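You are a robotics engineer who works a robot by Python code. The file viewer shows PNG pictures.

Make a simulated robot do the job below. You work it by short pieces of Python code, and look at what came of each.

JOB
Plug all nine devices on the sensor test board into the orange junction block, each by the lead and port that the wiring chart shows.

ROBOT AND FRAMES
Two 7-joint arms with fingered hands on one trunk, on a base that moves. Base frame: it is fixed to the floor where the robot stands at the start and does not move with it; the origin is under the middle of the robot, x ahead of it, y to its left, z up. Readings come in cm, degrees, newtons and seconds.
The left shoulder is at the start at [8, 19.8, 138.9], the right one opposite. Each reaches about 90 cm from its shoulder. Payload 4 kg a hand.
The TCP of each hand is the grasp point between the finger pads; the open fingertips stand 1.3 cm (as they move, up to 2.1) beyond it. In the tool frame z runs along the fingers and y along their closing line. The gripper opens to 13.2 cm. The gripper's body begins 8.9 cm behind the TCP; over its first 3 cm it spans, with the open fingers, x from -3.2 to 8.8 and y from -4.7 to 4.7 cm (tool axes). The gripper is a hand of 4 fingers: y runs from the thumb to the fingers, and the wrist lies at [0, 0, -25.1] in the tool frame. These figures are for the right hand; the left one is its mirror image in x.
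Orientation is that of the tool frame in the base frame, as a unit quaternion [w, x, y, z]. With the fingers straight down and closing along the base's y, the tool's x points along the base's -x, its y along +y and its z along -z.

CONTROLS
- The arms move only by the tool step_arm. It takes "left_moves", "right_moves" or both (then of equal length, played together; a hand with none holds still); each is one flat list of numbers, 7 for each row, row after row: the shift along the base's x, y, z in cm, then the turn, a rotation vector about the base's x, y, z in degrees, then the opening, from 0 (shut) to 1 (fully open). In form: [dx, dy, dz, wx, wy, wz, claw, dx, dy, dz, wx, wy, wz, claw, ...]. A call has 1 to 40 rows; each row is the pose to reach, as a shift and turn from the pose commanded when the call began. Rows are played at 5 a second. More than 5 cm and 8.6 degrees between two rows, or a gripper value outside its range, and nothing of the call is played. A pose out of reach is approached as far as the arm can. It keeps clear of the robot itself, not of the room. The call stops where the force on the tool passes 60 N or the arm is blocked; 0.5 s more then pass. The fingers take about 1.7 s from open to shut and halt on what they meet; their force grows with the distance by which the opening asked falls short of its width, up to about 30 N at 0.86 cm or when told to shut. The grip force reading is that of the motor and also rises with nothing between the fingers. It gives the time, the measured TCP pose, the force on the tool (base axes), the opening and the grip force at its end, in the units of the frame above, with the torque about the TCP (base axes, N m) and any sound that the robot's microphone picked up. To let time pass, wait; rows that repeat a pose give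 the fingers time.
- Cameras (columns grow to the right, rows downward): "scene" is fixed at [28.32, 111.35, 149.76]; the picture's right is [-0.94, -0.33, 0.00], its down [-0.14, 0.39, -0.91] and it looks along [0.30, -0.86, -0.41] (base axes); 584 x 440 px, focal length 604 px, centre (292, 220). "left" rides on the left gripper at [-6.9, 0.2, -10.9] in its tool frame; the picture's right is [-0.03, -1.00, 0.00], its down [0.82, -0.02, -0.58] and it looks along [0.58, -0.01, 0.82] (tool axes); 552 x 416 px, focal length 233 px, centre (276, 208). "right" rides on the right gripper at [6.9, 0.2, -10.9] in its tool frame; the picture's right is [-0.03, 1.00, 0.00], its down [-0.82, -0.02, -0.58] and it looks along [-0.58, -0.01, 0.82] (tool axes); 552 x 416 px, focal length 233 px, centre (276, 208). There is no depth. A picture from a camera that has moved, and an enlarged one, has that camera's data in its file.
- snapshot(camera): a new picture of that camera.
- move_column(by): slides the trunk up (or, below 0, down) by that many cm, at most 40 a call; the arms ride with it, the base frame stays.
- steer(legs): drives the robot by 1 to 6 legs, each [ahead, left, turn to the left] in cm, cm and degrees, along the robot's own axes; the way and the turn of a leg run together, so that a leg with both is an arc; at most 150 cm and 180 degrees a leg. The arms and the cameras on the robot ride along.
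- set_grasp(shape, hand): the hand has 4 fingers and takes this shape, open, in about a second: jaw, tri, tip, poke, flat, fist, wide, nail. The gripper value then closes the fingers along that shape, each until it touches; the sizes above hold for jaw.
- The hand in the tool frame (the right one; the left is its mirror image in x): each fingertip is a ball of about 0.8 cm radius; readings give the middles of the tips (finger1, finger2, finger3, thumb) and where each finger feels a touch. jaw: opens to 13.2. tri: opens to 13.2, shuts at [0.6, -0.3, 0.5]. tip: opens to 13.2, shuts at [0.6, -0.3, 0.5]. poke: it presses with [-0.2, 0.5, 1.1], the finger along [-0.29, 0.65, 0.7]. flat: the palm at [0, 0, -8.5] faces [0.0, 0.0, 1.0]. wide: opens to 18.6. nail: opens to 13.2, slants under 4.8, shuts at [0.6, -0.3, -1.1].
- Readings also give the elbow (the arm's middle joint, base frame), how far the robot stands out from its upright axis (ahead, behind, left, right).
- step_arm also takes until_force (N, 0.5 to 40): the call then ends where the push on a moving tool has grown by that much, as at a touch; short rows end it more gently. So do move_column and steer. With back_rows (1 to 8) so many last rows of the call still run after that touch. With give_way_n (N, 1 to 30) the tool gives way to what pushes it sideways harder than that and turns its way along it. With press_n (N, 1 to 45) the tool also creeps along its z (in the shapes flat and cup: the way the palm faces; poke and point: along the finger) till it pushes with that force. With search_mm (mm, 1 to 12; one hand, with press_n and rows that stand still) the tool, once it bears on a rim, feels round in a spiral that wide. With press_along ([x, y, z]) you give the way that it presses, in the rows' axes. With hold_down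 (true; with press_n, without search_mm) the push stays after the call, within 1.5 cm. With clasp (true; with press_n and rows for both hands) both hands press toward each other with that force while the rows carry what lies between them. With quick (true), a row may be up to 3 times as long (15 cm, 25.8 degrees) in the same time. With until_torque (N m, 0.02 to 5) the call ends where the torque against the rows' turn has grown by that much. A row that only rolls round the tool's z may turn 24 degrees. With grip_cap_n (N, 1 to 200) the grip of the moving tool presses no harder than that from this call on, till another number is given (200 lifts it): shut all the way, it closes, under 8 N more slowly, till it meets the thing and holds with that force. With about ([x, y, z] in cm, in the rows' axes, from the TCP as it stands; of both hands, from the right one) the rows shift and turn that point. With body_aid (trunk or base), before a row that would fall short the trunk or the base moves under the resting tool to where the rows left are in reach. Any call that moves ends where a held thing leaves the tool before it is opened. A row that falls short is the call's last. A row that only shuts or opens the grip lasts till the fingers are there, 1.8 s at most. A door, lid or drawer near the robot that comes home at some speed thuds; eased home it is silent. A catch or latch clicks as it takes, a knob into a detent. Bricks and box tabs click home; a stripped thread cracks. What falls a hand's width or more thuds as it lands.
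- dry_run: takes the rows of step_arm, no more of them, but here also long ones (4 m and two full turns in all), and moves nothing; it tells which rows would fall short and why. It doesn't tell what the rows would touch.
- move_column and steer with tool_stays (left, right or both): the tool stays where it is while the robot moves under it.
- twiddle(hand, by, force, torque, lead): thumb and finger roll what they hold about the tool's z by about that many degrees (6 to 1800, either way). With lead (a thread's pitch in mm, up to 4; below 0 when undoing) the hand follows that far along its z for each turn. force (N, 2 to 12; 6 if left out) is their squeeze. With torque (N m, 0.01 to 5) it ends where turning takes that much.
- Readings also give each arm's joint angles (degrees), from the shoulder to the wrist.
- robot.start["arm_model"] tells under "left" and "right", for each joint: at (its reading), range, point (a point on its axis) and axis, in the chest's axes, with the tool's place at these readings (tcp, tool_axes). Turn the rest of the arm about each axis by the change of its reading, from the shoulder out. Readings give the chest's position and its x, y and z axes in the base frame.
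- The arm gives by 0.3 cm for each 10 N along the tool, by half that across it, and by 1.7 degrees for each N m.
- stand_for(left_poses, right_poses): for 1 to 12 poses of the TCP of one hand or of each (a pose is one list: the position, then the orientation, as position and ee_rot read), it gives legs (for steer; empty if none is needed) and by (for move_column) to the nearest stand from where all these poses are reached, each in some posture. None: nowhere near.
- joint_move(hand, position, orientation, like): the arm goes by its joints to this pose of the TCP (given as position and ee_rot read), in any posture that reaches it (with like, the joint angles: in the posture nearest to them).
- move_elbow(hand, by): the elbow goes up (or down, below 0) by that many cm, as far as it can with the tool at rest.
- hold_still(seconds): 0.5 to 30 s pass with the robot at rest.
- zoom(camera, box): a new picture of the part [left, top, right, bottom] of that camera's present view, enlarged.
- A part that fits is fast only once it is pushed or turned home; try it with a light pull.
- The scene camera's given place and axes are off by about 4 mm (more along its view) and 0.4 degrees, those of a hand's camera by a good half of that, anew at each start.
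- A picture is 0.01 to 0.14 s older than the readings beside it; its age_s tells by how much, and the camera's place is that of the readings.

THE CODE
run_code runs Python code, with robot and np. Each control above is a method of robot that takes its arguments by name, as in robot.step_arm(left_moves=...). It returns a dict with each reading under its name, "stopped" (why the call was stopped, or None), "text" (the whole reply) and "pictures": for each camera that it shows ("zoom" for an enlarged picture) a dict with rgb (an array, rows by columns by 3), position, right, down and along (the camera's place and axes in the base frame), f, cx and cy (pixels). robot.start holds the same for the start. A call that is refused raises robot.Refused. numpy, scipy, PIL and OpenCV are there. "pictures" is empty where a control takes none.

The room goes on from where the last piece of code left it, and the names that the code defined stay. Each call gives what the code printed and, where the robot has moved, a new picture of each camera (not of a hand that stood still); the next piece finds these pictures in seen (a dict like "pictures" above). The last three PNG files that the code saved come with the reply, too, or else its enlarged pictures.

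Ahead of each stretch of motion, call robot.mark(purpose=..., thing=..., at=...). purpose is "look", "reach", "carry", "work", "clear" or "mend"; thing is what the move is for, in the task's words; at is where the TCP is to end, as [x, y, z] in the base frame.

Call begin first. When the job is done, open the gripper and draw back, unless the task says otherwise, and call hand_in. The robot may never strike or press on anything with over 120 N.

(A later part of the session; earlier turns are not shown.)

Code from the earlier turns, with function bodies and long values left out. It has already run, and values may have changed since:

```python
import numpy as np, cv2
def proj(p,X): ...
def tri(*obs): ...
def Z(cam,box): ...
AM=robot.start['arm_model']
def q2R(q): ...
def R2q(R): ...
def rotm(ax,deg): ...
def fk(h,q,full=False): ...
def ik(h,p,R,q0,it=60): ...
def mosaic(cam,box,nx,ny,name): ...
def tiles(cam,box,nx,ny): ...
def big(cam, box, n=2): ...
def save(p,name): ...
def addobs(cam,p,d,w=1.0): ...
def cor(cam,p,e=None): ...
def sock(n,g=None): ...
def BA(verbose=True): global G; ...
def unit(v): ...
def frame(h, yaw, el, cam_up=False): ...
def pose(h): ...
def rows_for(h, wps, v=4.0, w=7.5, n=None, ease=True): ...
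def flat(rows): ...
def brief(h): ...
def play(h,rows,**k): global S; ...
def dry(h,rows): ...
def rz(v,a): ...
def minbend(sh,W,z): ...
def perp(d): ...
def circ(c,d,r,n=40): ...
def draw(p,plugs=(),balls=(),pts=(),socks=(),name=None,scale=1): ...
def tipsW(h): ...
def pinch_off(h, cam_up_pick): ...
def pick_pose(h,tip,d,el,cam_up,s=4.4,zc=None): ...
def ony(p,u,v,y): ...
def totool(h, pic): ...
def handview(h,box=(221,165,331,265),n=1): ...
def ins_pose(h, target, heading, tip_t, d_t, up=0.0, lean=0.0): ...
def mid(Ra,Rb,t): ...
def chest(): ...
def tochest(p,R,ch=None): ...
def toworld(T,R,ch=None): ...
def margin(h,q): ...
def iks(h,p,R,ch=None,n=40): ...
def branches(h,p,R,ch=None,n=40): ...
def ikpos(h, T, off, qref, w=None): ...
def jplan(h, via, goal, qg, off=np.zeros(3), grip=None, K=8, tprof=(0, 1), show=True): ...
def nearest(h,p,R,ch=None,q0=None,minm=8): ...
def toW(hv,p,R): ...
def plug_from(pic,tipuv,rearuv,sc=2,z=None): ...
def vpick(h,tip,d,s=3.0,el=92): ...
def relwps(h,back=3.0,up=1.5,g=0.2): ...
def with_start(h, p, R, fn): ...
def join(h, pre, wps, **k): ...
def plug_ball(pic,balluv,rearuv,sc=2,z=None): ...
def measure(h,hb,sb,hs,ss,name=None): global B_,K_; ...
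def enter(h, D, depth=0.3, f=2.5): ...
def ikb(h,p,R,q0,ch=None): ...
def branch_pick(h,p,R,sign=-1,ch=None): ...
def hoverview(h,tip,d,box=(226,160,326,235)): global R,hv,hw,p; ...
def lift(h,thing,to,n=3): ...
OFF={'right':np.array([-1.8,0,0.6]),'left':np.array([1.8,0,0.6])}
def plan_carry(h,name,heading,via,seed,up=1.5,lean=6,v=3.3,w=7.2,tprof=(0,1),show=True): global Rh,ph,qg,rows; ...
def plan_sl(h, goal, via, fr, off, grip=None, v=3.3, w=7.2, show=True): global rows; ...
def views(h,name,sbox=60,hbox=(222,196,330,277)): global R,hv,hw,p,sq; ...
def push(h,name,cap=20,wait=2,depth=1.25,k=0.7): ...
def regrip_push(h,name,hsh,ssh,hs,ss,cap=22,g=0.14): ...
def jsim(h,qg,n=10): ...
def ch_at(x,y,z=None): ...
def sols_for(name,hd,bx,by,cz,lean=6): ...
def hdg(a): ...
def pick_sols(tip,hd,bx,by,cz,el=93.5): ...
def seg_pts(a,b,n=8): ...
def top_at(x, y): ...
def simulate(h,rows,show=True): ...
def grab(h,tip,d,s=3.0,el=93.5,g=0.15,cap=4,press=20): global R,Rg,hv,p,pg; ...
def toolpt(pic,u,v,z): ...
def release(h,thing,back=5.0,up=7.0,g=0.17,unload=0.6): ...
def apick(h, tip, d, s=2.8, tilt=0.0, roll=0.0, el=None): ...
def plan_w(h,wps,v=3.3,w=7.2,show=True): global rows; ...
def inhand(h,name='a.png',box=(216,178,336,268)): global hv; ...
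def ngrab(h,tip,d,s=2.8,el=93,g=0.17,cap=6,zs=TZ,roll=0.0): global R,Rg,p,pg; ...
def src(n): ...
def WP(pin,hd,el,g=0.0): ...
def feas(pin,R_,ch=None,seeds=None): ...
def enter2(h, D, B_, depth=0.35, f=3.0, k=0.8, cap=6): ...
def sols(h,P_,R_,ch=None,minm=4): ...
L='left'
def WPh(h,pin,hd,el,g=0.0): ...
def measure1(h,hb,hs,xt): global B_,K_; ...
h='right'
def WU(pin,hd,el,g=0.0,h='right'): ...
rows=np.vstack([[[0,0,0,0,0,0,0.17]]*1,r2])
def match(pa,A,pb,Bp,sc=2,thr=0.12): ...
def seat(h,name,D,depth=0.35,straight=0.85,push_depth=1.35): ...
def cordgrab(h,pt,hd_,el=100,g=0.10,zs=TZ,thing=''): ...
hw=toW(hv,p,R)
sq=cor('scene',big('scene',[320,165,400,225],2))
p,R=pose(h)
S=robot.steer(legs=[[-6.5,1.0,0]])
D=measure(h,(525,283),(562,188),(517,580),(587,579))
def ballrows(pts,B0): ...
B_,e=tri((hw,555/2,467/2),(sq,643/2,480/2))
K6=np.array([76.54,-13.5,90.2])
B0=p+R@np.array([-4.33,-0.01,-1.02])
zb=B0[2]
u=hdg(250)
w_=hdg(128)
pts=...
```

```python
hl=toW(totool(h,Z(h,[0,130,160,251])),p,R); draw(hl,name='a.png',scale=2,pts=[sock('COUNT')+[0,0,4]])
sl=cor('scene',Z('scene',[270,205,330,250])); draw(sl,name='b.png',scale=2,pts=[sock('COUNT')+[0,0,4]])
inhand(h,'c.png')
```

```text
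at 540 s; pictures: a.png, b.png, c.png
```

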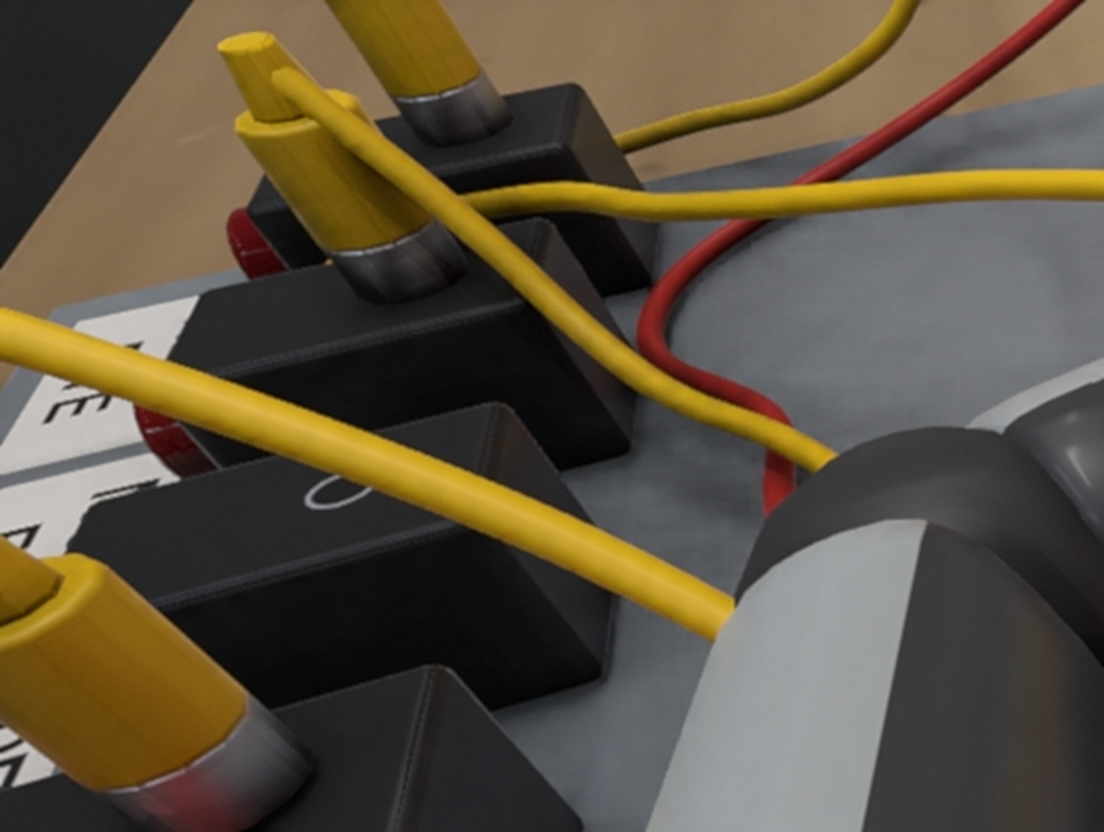

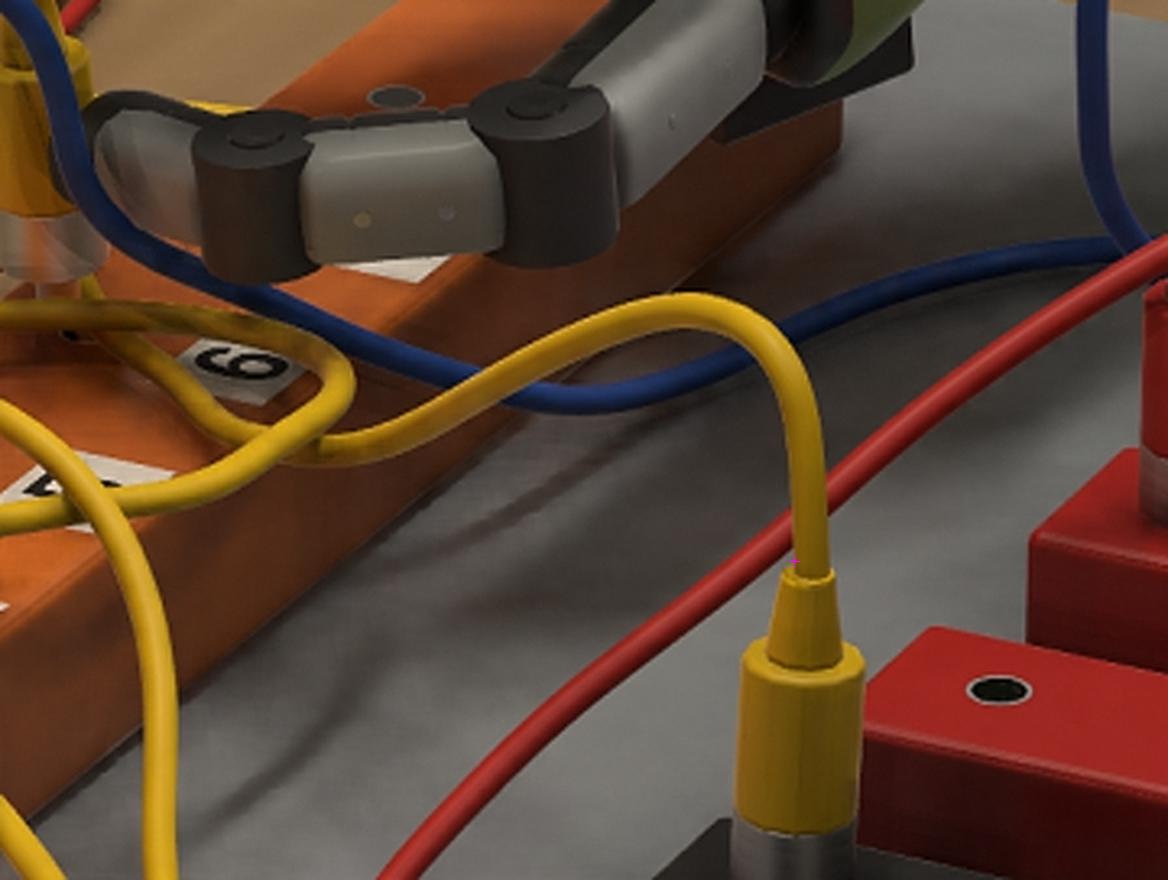

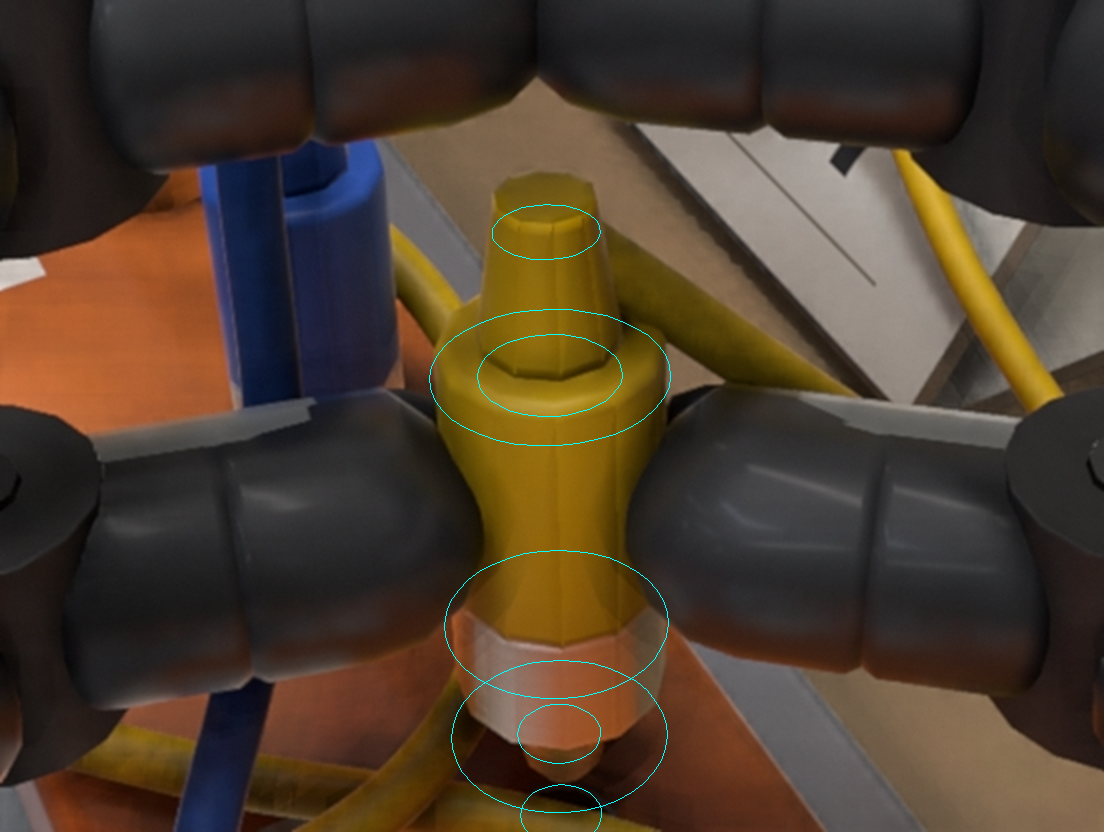

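```python
match(hl,[(10,335),(150,380),(300,435),(450,497),(600,565),(720,620)],sl,[(812,560),(805,420),(780,350),(730,315),(680,310),(620,322),(540,360),(460,405),(380,440),(320,448),(230,430)],thr=0.15)
Rl=frame(L,-32,58,True); cp=np.array([66.3,-4.2,95.4]); Pl=cp-Rl@OFF[L]
print([np.round(q).astype(int).tolist() for q in sols(L,Pl,Rl)],[np.round(q).astype(int).tolist() for q in sols(L,Pl+[0,3,5],Rl)], S['left_joint angles'])
```

```text
(10, 335) [[65.7, -3.7, 96.1]]
(150, 380) [[66.3, -4.2, 95.7]]
(300, 435) [[67.0, -4.7, 95.2], [67.0, -4.7, 95.1]]
(450, 497) [[67.7, -5.3, 94.6], [67.7, -5.3, 94.6]]
(600, 565) [[68.4, -6.0, 93.9], [68.4, -5.9, 93.9]]
(720, 620) [[69.0, -6.5, 93.3]]
[[-11, -39, 74, 74, 39, -94, 98]] [[-6, -42, 82, 75, 46, -104, 99]] [99.6, -36.9, 77.4, 42.4, 107.1, -37.3, -0.7]
at 540 s; pictures: none, as the robot has not moved
```

```python
Rl=frame(L,-40,92,False); cp=np.array([68.6,-6.15,93.7]); Pl=cp-Rl@OFF[L]
sl_=sols(L,Pl+[0,0,5],Rl); print([np.round(q).astype(int).tolist() for q in sl_],[np.round(q).astype(int).tolist() for q in sols(L,Pl,Rl)])
goalL=(Pl+[0,0,5.0],Rl)
wps=jplan(L,[[48,52,106],[62,26,108],[67,4,105]],goalL,sl_[0],off=OFF[L],grip=0.16,K=8,tprof=(0,0.92),show=False)
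print(plan_w(L,wps,v=4.2,w=7.8))
```

```text
[[-18, -4, 65, 53, 68, -158, -44]] [[-18, -2, 54, 58, 58, -146, -54]]
1 [ 30.6  63.6 103.2] wrist [ 20.  41. 104.] elb [ 25.  11. 111.] [ 99 -38  78  44 107 -39  -2]  FOLD
2 [ 33.   62.7 103.9] wrist [ 21.  41. 105.] elb [ 25.  11. 111.] [ 97 -39  78  45 106 -42  -4]  FOLD
3 [ 35.9  61.4 104.6] wrist [ 22.  41. 105.] elb [ 25.  11. 111.] [ 96 -40  79  47 105 -46  -5]  FOLD
4 [ 38.7  60.  105.2] wrist [ 23.  41. 106.] elb [ 25.  10. 111.] [ 94 -41  80  48 103 -51  -7]  FOLD
5 [ 41.2  58.6 105.7] wrist [ 24.  41. 107.] elb [ 25.  10. 112.] [ 93 -42  80  49 102 -55  -8]  FOLD
6 [ 43.6  56.9 106.2] wrist [ 25.  41. 108.] elb [ 25.  10. 112.] [ 91 -42  81  51 101 -59 -10]  FOLD
7 [ 45.9  55.2 106.6] wrist [ 26.  40. 109.] elb [ 25.  10. 112.] [ 89 -43  82  52 100 -63 -12]  FOLD
8 [ 48.   53.3 106.9] wrist [ 27.  40. 110.] elb [ 25.  10. 112.] [ 88 -44  83  54  98 -67 -13]  FOLD
9 [ 49.8  51.3 107.1] wrist [ 28.  40. 111.] elb [ 25.  10. 112.] [ 86 -45  84  55  97 -71 -14]  FOLD
10 [ 51.5  49.2 107.2] wrist [ 29.  40. 112.] elb [ 25.   9. 113.] [ 84 -46  85  57  96 -75 -16]  FOLD
11 [ 53.1  47.  107.4] wrist [ 30.  40. 113.] elb [ 25.   9. 113.] [ 82 -47  86  59  94 -79 -18]  FOLD
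12 [ 54.5  44.6 107.4] wrist [ 31.  39. 114.] elb [ 25.   9. 113.] [ 79 -48  87  61  93 -83 -19]  FOLD
13 [ 55.8  42.3 107.4] wrist [ 32.  38. 116.] elb [ 25.   8. 113.] [ 77 -50  88  63  91 -87 -20]  FOLD
14 [ 56.9  39.9 107.4] wrist [ 34.  38. 117.] elb [ 25.   8. 113.] [ 74 -51  89  64  90 -91 -22]  FOLD
15 [ 58.   37.4 107.4] wrist [ 35.  37. 118.] elb [ 25.   8. 114.] [ 71 -52  90  66  89 -94 -23]  FOLD
16 [ 58.9  34.9 107.4] wrist [ 37.  36. 119.] elb [ 25.   8. 114.] [ 68 -53  91  68  88 -98 -25]  FOLD
17 [ 59.7  32.5 107.4] wrist [ 38.  35. 120.] elb [ 25.   8. 114.] [  64  -54   93   69   86 -101  -25]  FOLD
18 [ 60.4  30.2 107.4] wrist [ 40.  34. 121.] elb [ 25.   8. 114.] [  61  -54   93   71   85 -104  -27]  FOLD
19 [ 61.   28.1 107.3] wrist [ 41.  33. 122.] elb [ 25.   8. 114.] [  57  -53   93   72   84 -108  -28]  FOLD
20 [ 61.5  26.  107.2] wrist [ 43.  32. 123.] elb [ 25.   8. 114.] [  53  -53   93   73   83 -111  -29]  FOLD
21 [ 62.   23.9 107. ] wrist [ 45.  31. 124.] elb [ 26.   8. 114.] [  49  -52   93   74   82 -114  -30]  FOLD
22 [ 62.4  21.9 106.9] wrist [ 46.  29. 125.] elb [ 26.   9. 114.] [  45  -51   93   75   80 -118  -31]  FOLD
23 [ 62.8  19.9 106.7] wrist [ 48.  27. 126.] elb [ 26.   9. 114.] [  40  -50   93   75   79 -121  -32]  FOLD
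24 [ 63.1  17.9 106.4] wrist [ 50.  26. 126.] elb [ 27.   9. 114.] [  36  -48   93   75   78 -124  -33]  FOLD
25 [ 63.4  15.9 106.1] wrist [ 51.  24. 127.] elb [ 27.   9. 114.] [  31  -47   93   74   77 -127  -35]  FOLD
26 [ 63.7  14.  105.8] wrist [ 53.  22. 127.] elb [ 28.   9. 115.] [  27  -45   93   73   76 -130  -36]  FOLD
27 [ 64.   12.1 105.4] wrist [ 55.  20. 127.] elb [ 29.   9. 115.] [  22  -43   93   71   75 -133  -37]  FOLD
28 [ 64.3  10.4 105. ] wrist [ 56.  17. 128.] elb [ 30.   9. 115.] [  17  -40   93   69   73 -136  -38]  FOLD
30 [ 65.    7.2 104.4] wrist [ 59.  13. 128.] elb [ 32.   9. 115.] [   8  -35   93   64   70 -142  -42] 
33 [ 66.    1.5 102.5] wrist [ 64.   4. 127.] elb [ 35.   7. 116.] [  -7  -23   88   54   65 -149  -47] 
36 [67.2 -5.  97.7] wrist [ 68.  -6. 123.] elb [ 39.   4. 115.] [ -18   -7   74   43   60 -148  -52] 
36 rows left hand would fall short: row 25 (row 25: the arm would meet the robot's body; short by 1.7 cm and 292.0 degrees; another posture of the arm reaches the last pose; with body_aid the robot looks for a place from which the rows are in reach)
False
at 540 s; pictures: scene
```

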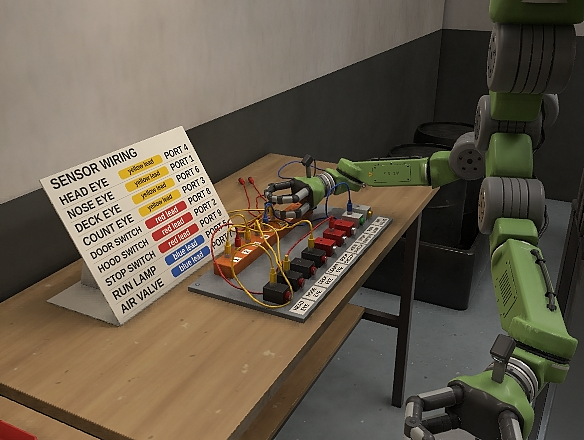

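```python
import inspect
h='right'
brief('right'); brief('left')
sp=cor('scene',big('scene',[180,130,480,356],2)); draw(sp,name='c.png')
hwid=robot.snapshot(camera='right')['pictures']['right']
p,R=pose(h)
hb_=toW(totool(h,big(h,[138,130,414,338],2)),p,R); draw(hb_,name='a.png',pts=[sock('6')] if False else [])
u,v=proj(cor('scene',robot.start['pictures']['scene']),np.array([74,-10,92.]))
print(u,v)
sq=cor('scene',big('scene',[u-55,v-41,u+55,v+41],2)); draw(sq,name='b.png')
```

```text
right t 540.2 stopped None p [ 77.39 -12.22  94.78] z [ 0.57  0.82 -0.1 ] F [-0.6, -0.9, 0.6] gap 0.01 grip 6.2 q [1.8, -12.6, 43.7, 49.3, 107.3, -66.1, 10.4] chest [17.61, -11.87, 135.0]
    right_touch: [-, [-1.92, 0.76, -0.74], [-1.83, -0.62, -0.85], -]
    right joints allow a turn about the tool's z of: [180.0, -190.0]
    stops so far: 3
left t 540.2 stopped None p [ 29.32  64.03 102.91] z [ 0.38  0.93 -0.04] F [-0.7, 0.8, 0.2] gap 2.29 grip 0.1 q [99.6, -36.9, 77.4, 42.4, 107.1, -37.3, -0.7] chest [17.61, -11.87, 135.0]
    right_touch: [-, [-1.92, 0.76, -0.74], [-1.83, -0.62, -0.85], -]
    right joints allow a turn about the tool's z of: [180.0, -190.0]
    stops so far: 3
278.94780651722334 221.897000423571
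at 540 s; pictures: c.png, a.png, b.png
```

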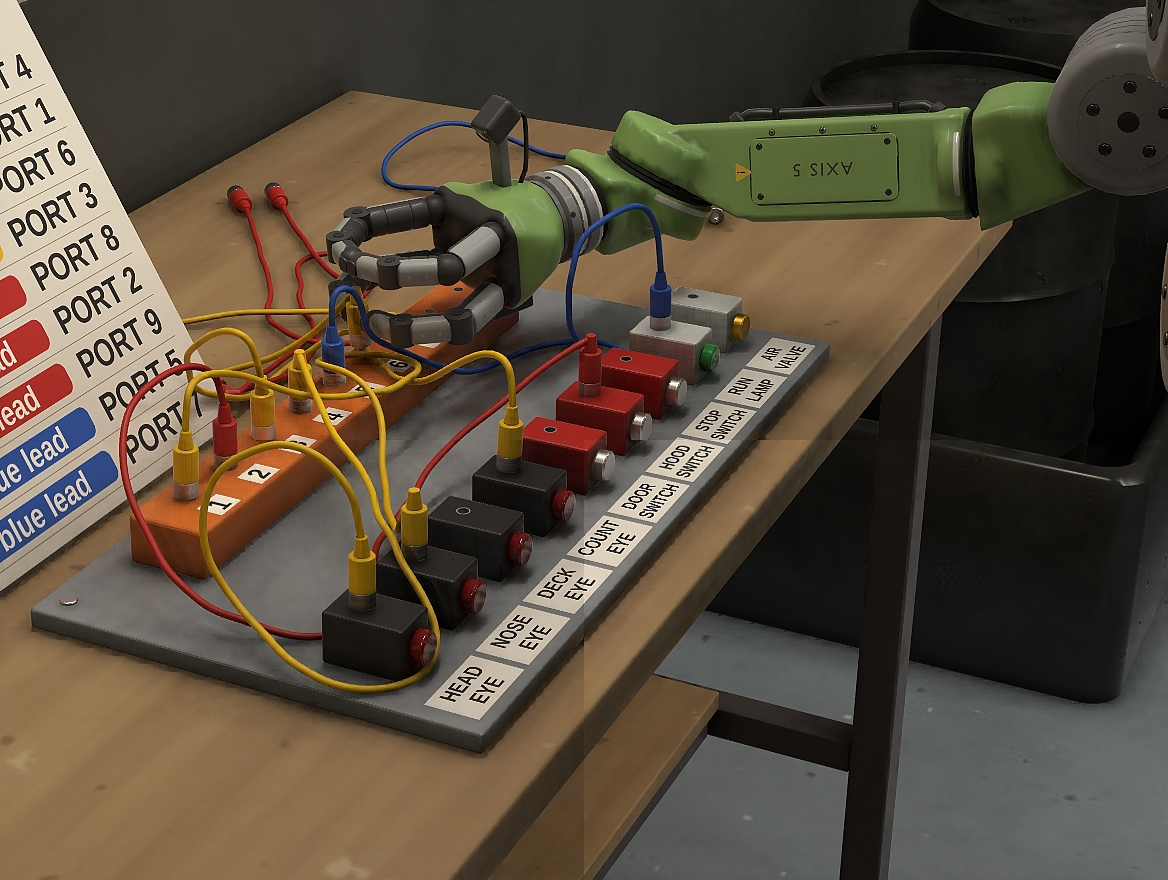

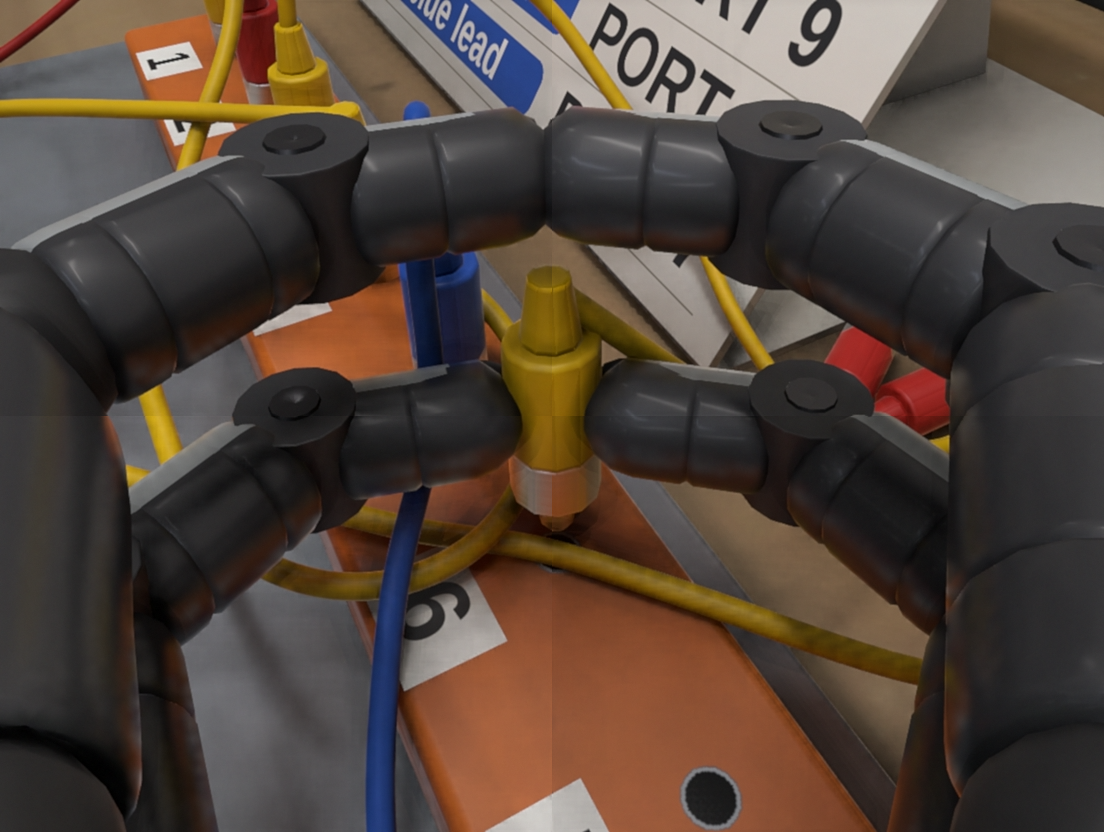

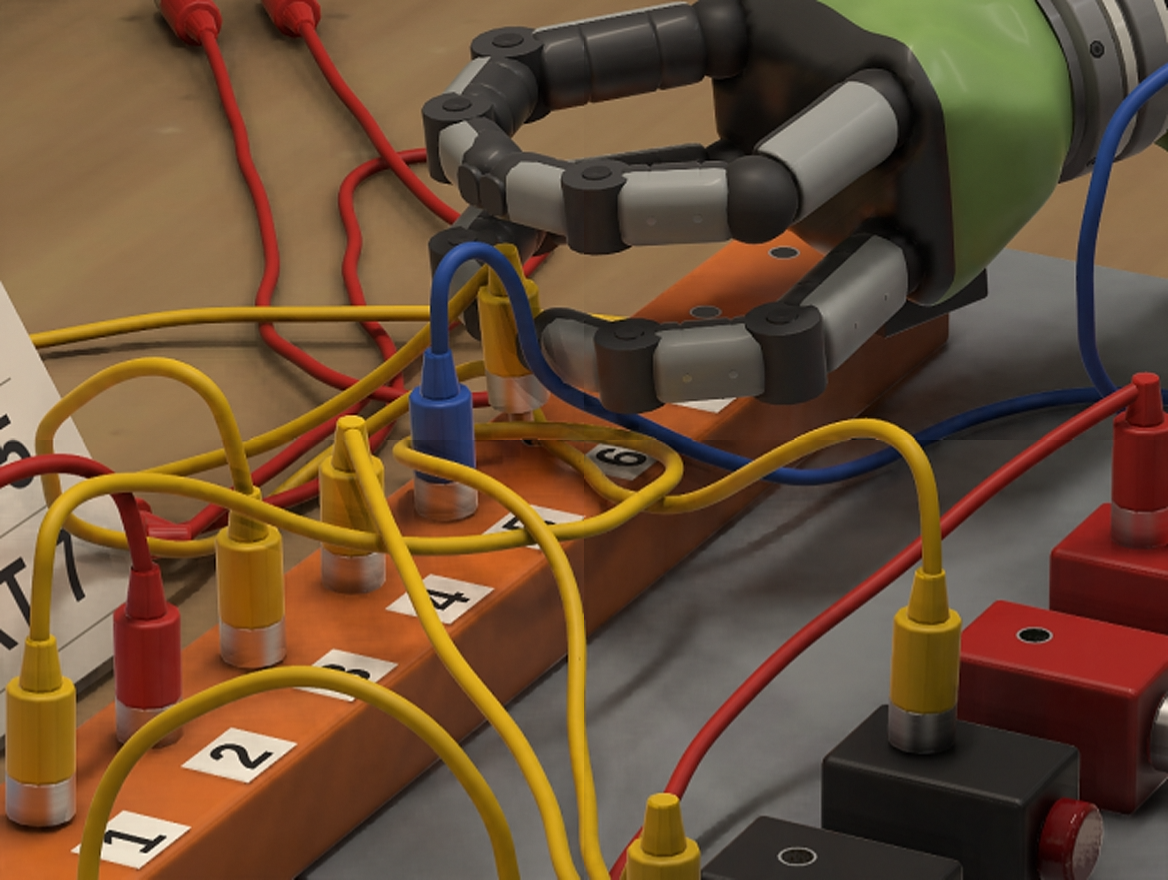

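```python
L='left'
print(np.array(AM[L]['range']))
cp=np.array([68.6,-6.15,93.7]); Rl=frame(L,-40,92,False)
Pl=cp-Rl@OFF[L]
for dz in (0,6,10):
    print(dz,[np.round(q).astype(int).tolist() for q in sols(L,Pl+[0,0,dz],Rl)])
    b=branches(L,Pl+[0,0,dz],Rl)
qg=sols(L,Pl+[0,0,8],Rl)[0]
jsim(L,qg)
```

```text
[[-107.  107.]
 [ -66.  124.]
 [ -26.   95.]
 [   2.  147.]
 [-164.  164.]
 [-164.  164.]
 [-172.  172.]]
0 [[-18, -2, 54, 58, 58, -146, -54]]
6 [[-18, -4, 68, 51, 70, -160, -42]]
10 [[-18, -6, 86, 35, 66, -156, -46]]
0.0 [ 29.21  64.16 102.8 ] cam [ 24.99  53.79 111.22] wrist [ 19.73  40.9  103.73] [100 -37  77  42 107 -37  -1]
0.1 [ 44.06  61.04 104.23] cam [ 37.9   51.61 112.56] wrist [ 26.6   43.   105.62] [ 88 -34  78  42 103 -49  -5]
0.2 [ 56.72  53.97 104.56] cam [ 48.8   45.86 112.79] wrist [ 34.06  43.52 107.59] [ 76 -31  78  42  98 -60 -10]
0.3 [ 66.13  44.3  103.97] cam [ 56.7   37.91 112.13] wrist [ 41.72  42.3  109.64] [ 64 -28  79  41  94 -72 -15]
0.4 [ 71.9   33.59 102.72] cam [ 61.36  29.3  110.89] wrist [ 49.15  39.3  111.77] [ 53 -25  79  41  90 -83 -20]
0.5 [ 74.33  23.26 101.13] cam [ 63.23  21.32 109.47] wrist [ 55.92  34.59 113.98] [ 41 -22  79  40  85 -95 -25]
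0.6 [74.21 14.33 99.59] cam [ 63.23  14.78 108.29] wrist [ 61.63  28.35 116.24] [  29  -19   80   40   81 -107  -29]
0.7 [72.58  7.28 98.46] cam [ 62.4    9.87 107.73] wrist [ 65.91  20.83 118.57] [  17  -16   80   40   76 -118  -34]
0.8 [70.45  2.08 98.1 ] cam [ 61.59   6.23 108.12] wrist [ 68.49  12.4  120.94] [   6  -13   81   39   72 -130  -39]
0.9 [68.54 -1.78 98.77] cam [ 61.25   3.17 109.66] wrist [ 69.16   3.46 123.35] [  -6  -10   81   39   68 -141  -44]
1.0 [ 67.19  -4.97 100.67] cam [ 61.37  -0.09 112.44] wrist [ 67.85  -5.52 125.79] [ -18   -7   81   38   63 -153  -49]
at 540 s; pictures: none, as the robot has not moved
```

```python
q0=np.array(S['left_joint angles'],float)
for cu in (False,True):
  for el in (50,60,70,80,92):
    for hd in (-55,-40,-25):
        Rt=frame(L,hd,el,cu); P_=cp-Rt@OFF[L]
        s0=sols(L,P_,Rt); 
        if not s0: continue
        q=s0[0]; s1=ikb(L,P_+[0,0,7],Rt,q)
        Rt2=frame(L,hd+25,el,cu); s2=ikb(L,cp+[0.6,4.5,2.5]-Rt2@OFF[L],Rt2,q)
        print(cu,el,hd,np.round(q).astype(int),None if s1 is None else (np.round(s1).astype(int),int(margin(L,s1).min())),None if s2 is None else int(margin(L,s2).min()))
```

```text
False 50 -55 [  -1  -20   41   88   63 -101 -110] (array([  -1,  -21,   49,   91,   69, -113,  -98]), 45) 37
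False 50 -40 [ -6 -26  41  94  48 -89 -97] (array([  -6,  -27,   49,   97,   53, -103,  -87]), 39) 34
False 50 -25 [-14 -29  41  96  31 -82 -78] (array([-14, -30,  50, 100,  36, -96, -70]), 35) 34
False 60 -55 [  -5  -17   45   84   59 -111  -99] (array([  -5,  -18,   55,   85,   67, -125,  -88]), 38) 41
False 60 -40 [  -9  -22   45   89   47 -104  -86] (array([  -9,  -22,   55,   90,   55, -118,  -76]), 40) 39
False 60 -25 [-15 -25  46  91  35 -99 -69] (array([ -15,  -25,   56,   92,   42, -114,  -61]), 39) 39
False 70 -55 [  -9  -13   48   79   57 -123  -89] (array([  -9,  -14,   59,   77,   67, -137,  -77]), 26) 41
False 70 -40 [ -12  -17   49   82   49 -118  -76] (array([ -12,  -17,   60,   81,   58, -133,  -65]), 31) 40
False 70 -25 [ -16  -19   50   82   41 -115  -60] (array([ -16,  -20,   61,   82,   50, -130,  -51]), 33) 38
False 80 -55 [ -13   -8   50   72   57 -134  -80] (array([ -13,  -10,   64,   67,   69, -149,  -67]), 14) 27
False 80 -40 [ -15  -11   52   72   52 -132  -66] (array([ -15,  -12,   65,   68,   64, -147,  -54]), 17) 29
False 80 -25 [ -17  -13   54   72   48 -130  -51] (array([ -17,  -14,   66,   68,   59, -145,  -40]), 19) 29
False 92 -55 [ -17   -1   52   60   58 -147  -69] (array([ -17,   -4,   69,   50,   71, -162,  -56]), 2) 13
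False 92 -40 [ -18   -2   54   58   58 -146  -54] (array([ -18,   -5,   71,   49,   71, -161,  -41]), 2) 14
False 92 -25 [ -18   -4   57   56   57 -145  -39] (array([ -18,   -5,   73,   47,   70, -159,  -27]), 4) 16
True 50 -55 [ -4 -30  68  66  58 -93  67] (array([  -4,  -32,   78,   67,   62, -104,   77]), 17) 21
True 50 -40 [ -9 -35  68  72  44 -83  82] (array([ -9, -37,  77,  74,  48, -95,  90]), 17) 22
True 50 -25 [-15 -38  67  75  29 -77 101] (array([-15, -39,  76,  78,  33, -90, 107]), 18) 22
True 60 -55 [  -9  -25   70   61   53 -102   77] (array([  -9,  -26,   80,   61,   59, -114,   86]), 15) 19
True 60 -40 [-12 -29  70  65  43 -96  92] (array([ -12,  -29,   79,   66,   48, -108,   99]), 15) 19
True 60 -25 [-16 -31  70  67  32 -92 109] (array([ -16,  -31,   79,   68,   37, -105,  115]), 15) 19
True 70 -55 [ -13  -18   71   54   50 -111   86] (array([ -13,  -18,   81,   52,   56, -123,   94]), 14) 18
True 70 -40 [ -15  -21   72   56   43 -108  100] (array([ -15,  -21,   81,   55,   49, -120,  108]), 13) 17
True 70 -25 [ -17  -22   72   57   36 -105  116] (array([ -17,  -22,   82,   56,   42, -118,  122]), 13) 17
True 80 -55 [ -16  -11   71   45   47 -120   93] (array([ -16,  -10,   81,   42,   55, -132,  102]), 14) 17
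True 80 -40 [ -17  -12   72   45   44 -118  107] (array([ -17,  -11,   82,   42,   51, -130,  115]), 13) 16
True 80 -25 [ -18  -13   73   44   40 -116  122] (array([ -18,  -12,   83,   42,   47, -128,  129]), 12) 15
True 92 -55 [ -20    0   68   33   45 -129  101] (array([ -20,    1,   79,   28,   53, -141,  109]), 16) 20
True 92 -40 [ -19    1   69   30   45 -128  115] (array([ -19,    2,   80,   25,   53, -139,  123]), 15) 18
True 92 -25 [ -19    1   70   27   44 -126  128] (array([ -19,    2,   81,   23,   52, -138,  136]), 14) 16
at 540 s; pictures: none, as the robot has not moved
```

```python
Rl=frame(L,-44,82,False); Pl=cp-Rl@OFF[L]
qg=sols(L,Pl+[0,0,6],Rl)[0]; print(qg)
q0=np.array(S['left_joint angles'],float)
wps=[]
for t,zt in ((0.15,104.5),(0.3,106),(0.45,107),(0.6,106.5),(0.75,105),(0.88,102.5)):
    Tw,Rw=toworld(*fk(L,q0+(qg-q0)*t)); print(t,Tw,Rw[:,2]); Tw[2]=zt
    wps.append((Tw,Rw,0.17))
wps.append((Pl+[0,0,5],Rl,0.15))
print(plan_w(L,wps,v=4.2,w=7.5))
```

```text
[ -15.07  -10.     62.98   66.72   64.29 -148.01  -57.01]
0.15 [ 50.18  57.79 104.79] [ 0.8   0.59 -0.06]
0.3 [ 65.26  44.47 104.41] [ 0.97  0.12 -0.19]
0.45 [ 72.77  28.87 102.36] [ 0.87 -0.3  -0.39]
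0.6 [73.98 15.04 99.72] [ 0.59 -0.52 -0.61]
0.75 [71.78  4.96 97.68] [ 0.29 -0.5  -0.82]
0.88 [69.28 -0.93 97.24] [ 0.13 -0.32 -0.94]
3 [ 38.3  62.3 103.6] wrist [ 24.  42. 104.] elb [ 25.  12. 111.] [ 92 -36  75  45 107 -43  -7] 
6 [ 49.1  58.3 104.4] wrist [ 29.  43. 106.] elb [ 26.  13. 111.] [ 83 -33  76  45 102 -53 -10] 
9 [ 58.5  52.  105.3] wrist [ 35.  43. 108.] elb [ 27.  13. 111.] [ 74 -31  76  46  99 -62 -15] 
12 [ 65.6  43.9 106. ] wrist [ 41.  41. 111.] elb [ 28.  14. 112.] [ 65 -31  79  47  94 -71 -17] 
15 [ 70.7  35.3 106.8] wrist [ 47.  39. 114.] elb [ 29.  14. 113.] [ 55 -30  81  48  91 -81 -21] 
18 [ 73.1  26.7 107. ] wrist [ 52.  35. 117.] elb [ 31.  14. 114.] [ 46 -29  84  49  88 -92 -23] 
21 [ 73.9  18.7 106.7] wrist [ 57.  31. 120.] elb [ 32.  13. 114.] [  36  -27   86   49   85 -103  -27] 
24 [ 73.7  12.  106.2] wrist [ 61.  26. 123.] elb [ 34.  12. 115.] [  26  -24   87   48   82 -113  -31] 
27 [ 72.2   6.3 105.3] wrist [ 64.  19. 125.] elb [ 36.  11. 116.] [  16  -22   88   48   79 -123  -36] 
30 [ 70.6   1.8 104. ] wrist [ 65.  13. 126.] elb [ 37.   9. 116.] [   6  -20   88   47   75 -131  -43] 
33 [ 68.9  -1.8 101.8] wrist [ 66.   5. 126.] elb [ 37.   7. 116.] [  -4  -18   84   49   68 -137  -52] 
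36 [67.6 -4.7 98. ] wrist [ 65.  -2. 123.] elb [ 37.   5. 114.] [ -14  -16   76   54   57 -136  -64] 
37 [67.4 -5.  97.4] wrist [ 65.  -3. 122.] elb [ 37.   5. 113.] [ -15  -16   75   55   55 -136  -67] 
37 rows every row is in reach
True
at 540 s; pictures: scene
```

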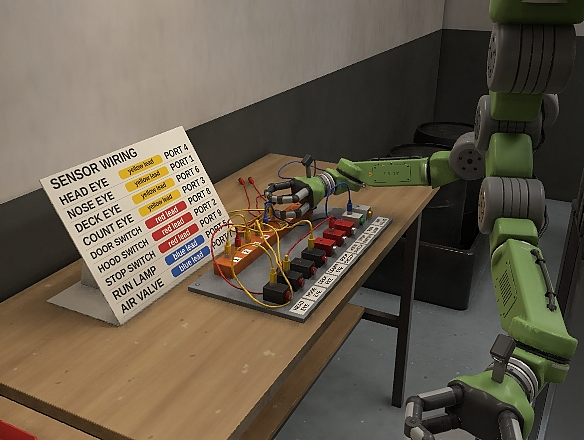

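```python
robot.mark(purpose='reach',thing="COUNT EYE's yellow cord, which lies across port 6",at=list(map(float,Pl)))
play(L,rows)
pl,Rl_=pose(L)
lv=toW(totool(L,big(L,[168,130,384,292],2)),pl,Rl_)
Y1=[(65.7,-3.7,96.1),(67,-4.7,95.2),(68.4,-6,93.9),(69,-6.5,93.3)]
draw(lv,name='a.png',pts=[np.array(x) for x in Y1])
u,v=proj(cor('scene',robot.start['pictures']['scene']),np.array([70,-7,95.]))
sq=cor('scene',big('scene',[u-55,v-41,u+55,v+41],2)); draw(sq,name='b.png',pts=[np.array(x) for x in Y1])
```

```text
left t 548.7 stopped None p [67.42 -4.9  97.3 ] z [ 0.1  -0.1  -0.99] F [0.0, 0.1, -0.6] gap 2.08 grip 0.0 q [-14.8, -15.9, 72.3, 58.5, 56.6, -137.9, -65.4] chest [17.72, -11.89, 135.16]
    right_touch: [-, [-1.91, 0.67, -0.77], [-1.78, -0.63, -0.9], -]
    left joints allow a turn about the tool's z of: [130.0, -240.0]
    stops so far: 3
at 549 s; pictures: scene, left, a.png, b.png
```

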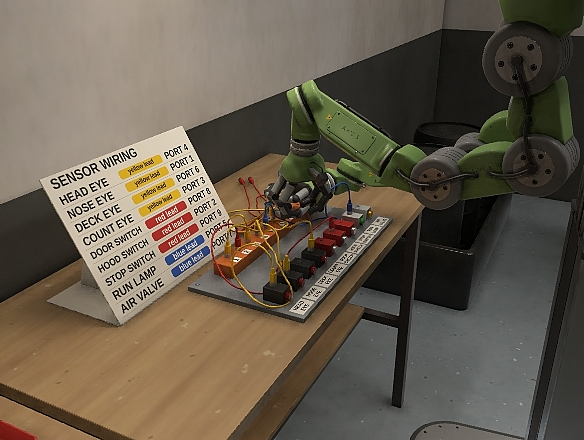

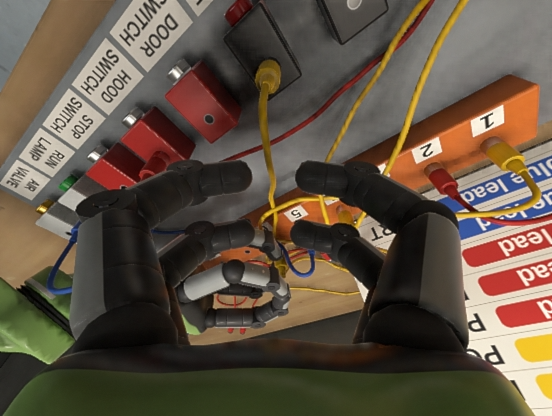

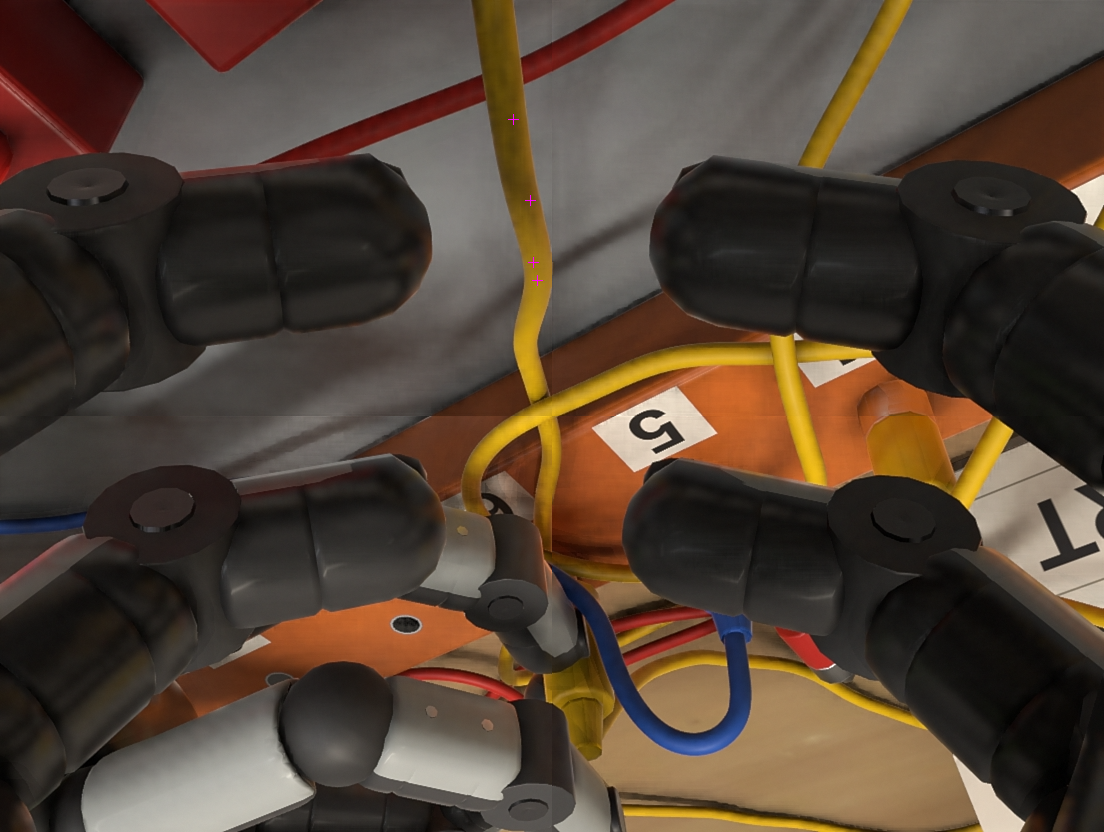

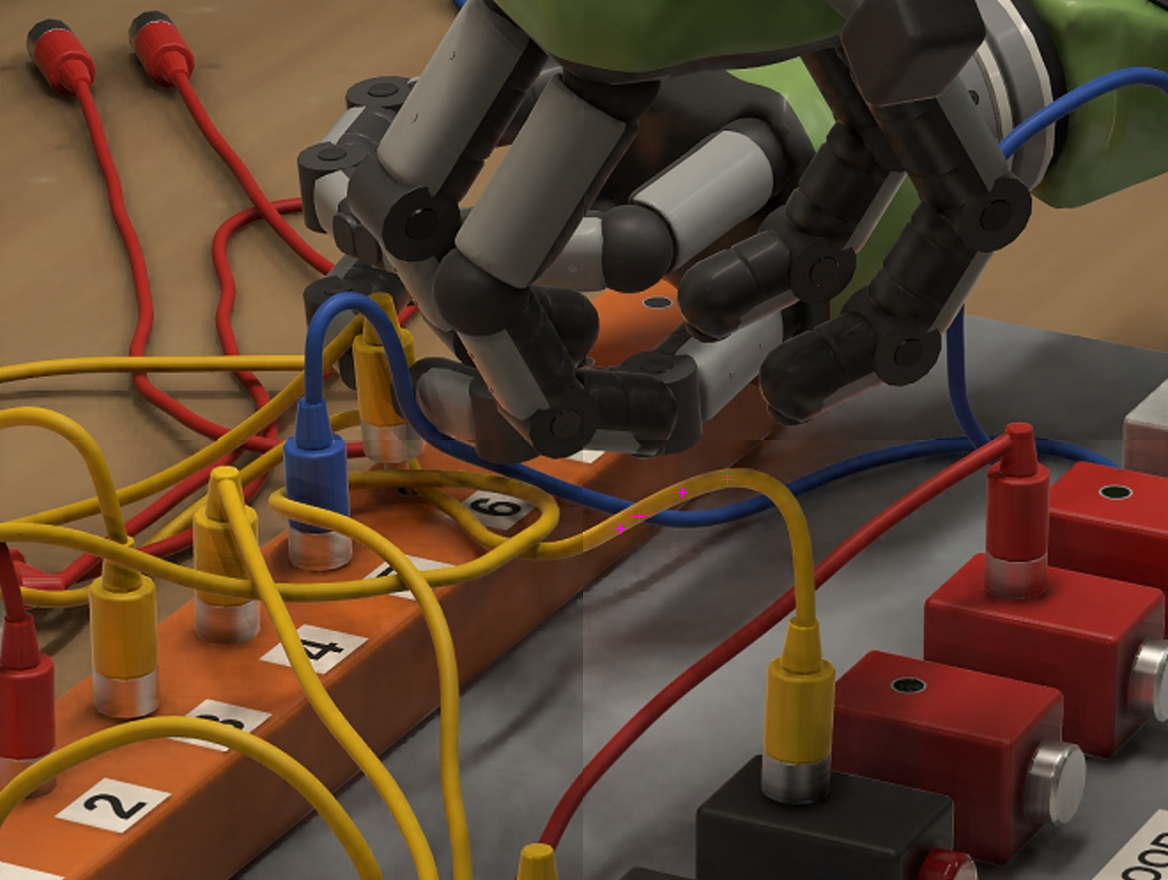

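```python
match(lv,[(640,15),(560,57),(400,112),(290,153)],sq,[(1010,440),(930,490),(850,555),(770,615),(690,675),(620,745),(545,840)],sc=2,thr=0.2)
match(lv,[(538,250),(535,300),(526,345),(540,385)],sq,[(790,495),(740,478),(690,490),(640,515),(590,545),(550,552),(500,540),(450,510)],sc=2,thr=0.12)
```

```text
(640, 15) []
(560, 57) []
(400, 112) []
(290, 153) []
(538, 250) []
(535, 300) []
(526, 345) []
(540, 385) []
at 549 s; pictures: none, as the robot has not moved
```

```python
match(lv,[(640,15),(560,57),(400,112),(290,153)],sq,[(1010,440),(930,490),(850,555),(770,615),(690,675),(620,745),(545,840)],sc=1,thr=0.2)
match(lv,[(515,120),(530,200),(538,250),(535,300),(526,345),(540,385)],sq,[(790,495),(740,478),(690,490),(640,515),(590,545),(550,552),(500,540),(450,510)],sc=1,thr=0.12)
```

```text
(640, 15) [[68.7, -4.0, 88.6]]
(560, 57) [[68.1, -5.2, 89.5]]
(400, 112) [[66.5, -7.1, 90.9]]
(290, 153) [[65.6, -8.6, 91.4]]
(515, 120) [[65.7, -3.7, 96.1], [65.8, -3.7, 96.0]]
(530, 200) [[67.0, -4.7, 95.2]]
(538, 250) [[68.1, -5.7, 94.2]]
(535, 300) [[69.5, -7.0, 92.8]]
(526, 345) [[70.7, -8.4, 91.8]]
(540, 385) [[71.9, -9.2, 91.2]]
at 549 s; pictures: none, as the robot has not moved
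```

```python
Pl=np.array([68.6,-6.2,93.6])-Rl@OFF[L]
rows=rows_for(L,[(Pl+[0,0,2],Rl,0.13),(Pl,Rl,0.10)],v=1.5,ease=False)
rows=np.vstack([rows,[np.r_[rows[-1][:6],0.0]]*3])
play(L,rows,grip_cap_n=6)
print(S['left_fingertips'],S['left_touch'])
pl,Rl_=pose(L)
lv=toW(totool(L,big(L,[168,130,384,292],2)),pl,Rl_); draw(lv,name='a.png')
sq=cor('scene',big('scene',[u-55,v-41,u+55,v+41],2)); draw(sq,name='b.png')
```

```text
left t 551.4 stopped None p [67.46 -4.91 92.11] z [ 0.1  -0.1  -0.99] F [-0.5, -0.6, -0.3] gap 0.0 grip 6.0 q [-14.7, -14.8, 63.3, 60.8, 49.9, -128.1, -72.4] chest [17.71, -11.89, 135.16]
    right_touch: [-, [-1.86, 0.75, -0.78], [-1.8, -0.66, -0.95], -]
    left joints allow a turn about the tool's z of: [110.0, -250.0]
    stops so far: 3
Traceback (most recent call last):
  File "code255", line 6, in <module>
    print(S['left_fingertips'],S['left_touch'])
                               ~^^^^^^^^^^^^^^
KeyError: 'left_touch'
at 551 s; pictures: scene, left
```

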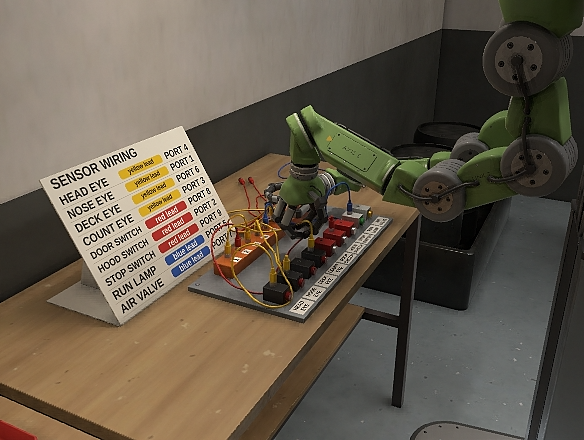

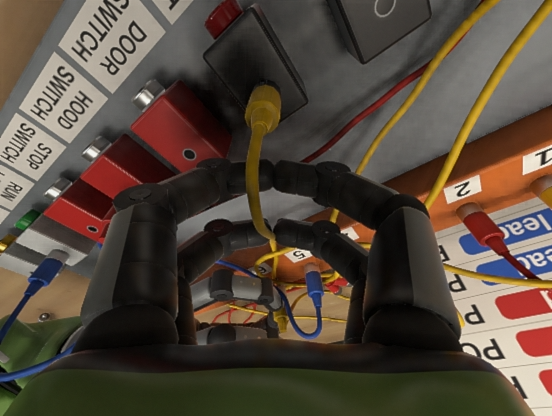

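```python
print(S['left_fingertips'])
pl,Rl_=pose(L)
lv=toW(totool(L,big(L,[198,170,354,288],2)),pl,Rl_); draw(lv,name='a.png')
sq=cor('scene',big('scene',[u-55,v-41,u+55,v+41],2)); draw(sq,name='b.png')
p,R=pose(h); hb_=toW(totool(h,big(h,[138,130,414,338],2)),p,R); draw(hb_,name='c.png')
```

```text
[[-1.76, 0.58, -1.03], [1.84, 0.82, -1.04], [1.81, -0.78, -1.01], [-1.79, -0.5, -1.03]]
at 551 s; pictures: a.png, b.png, c.png
```

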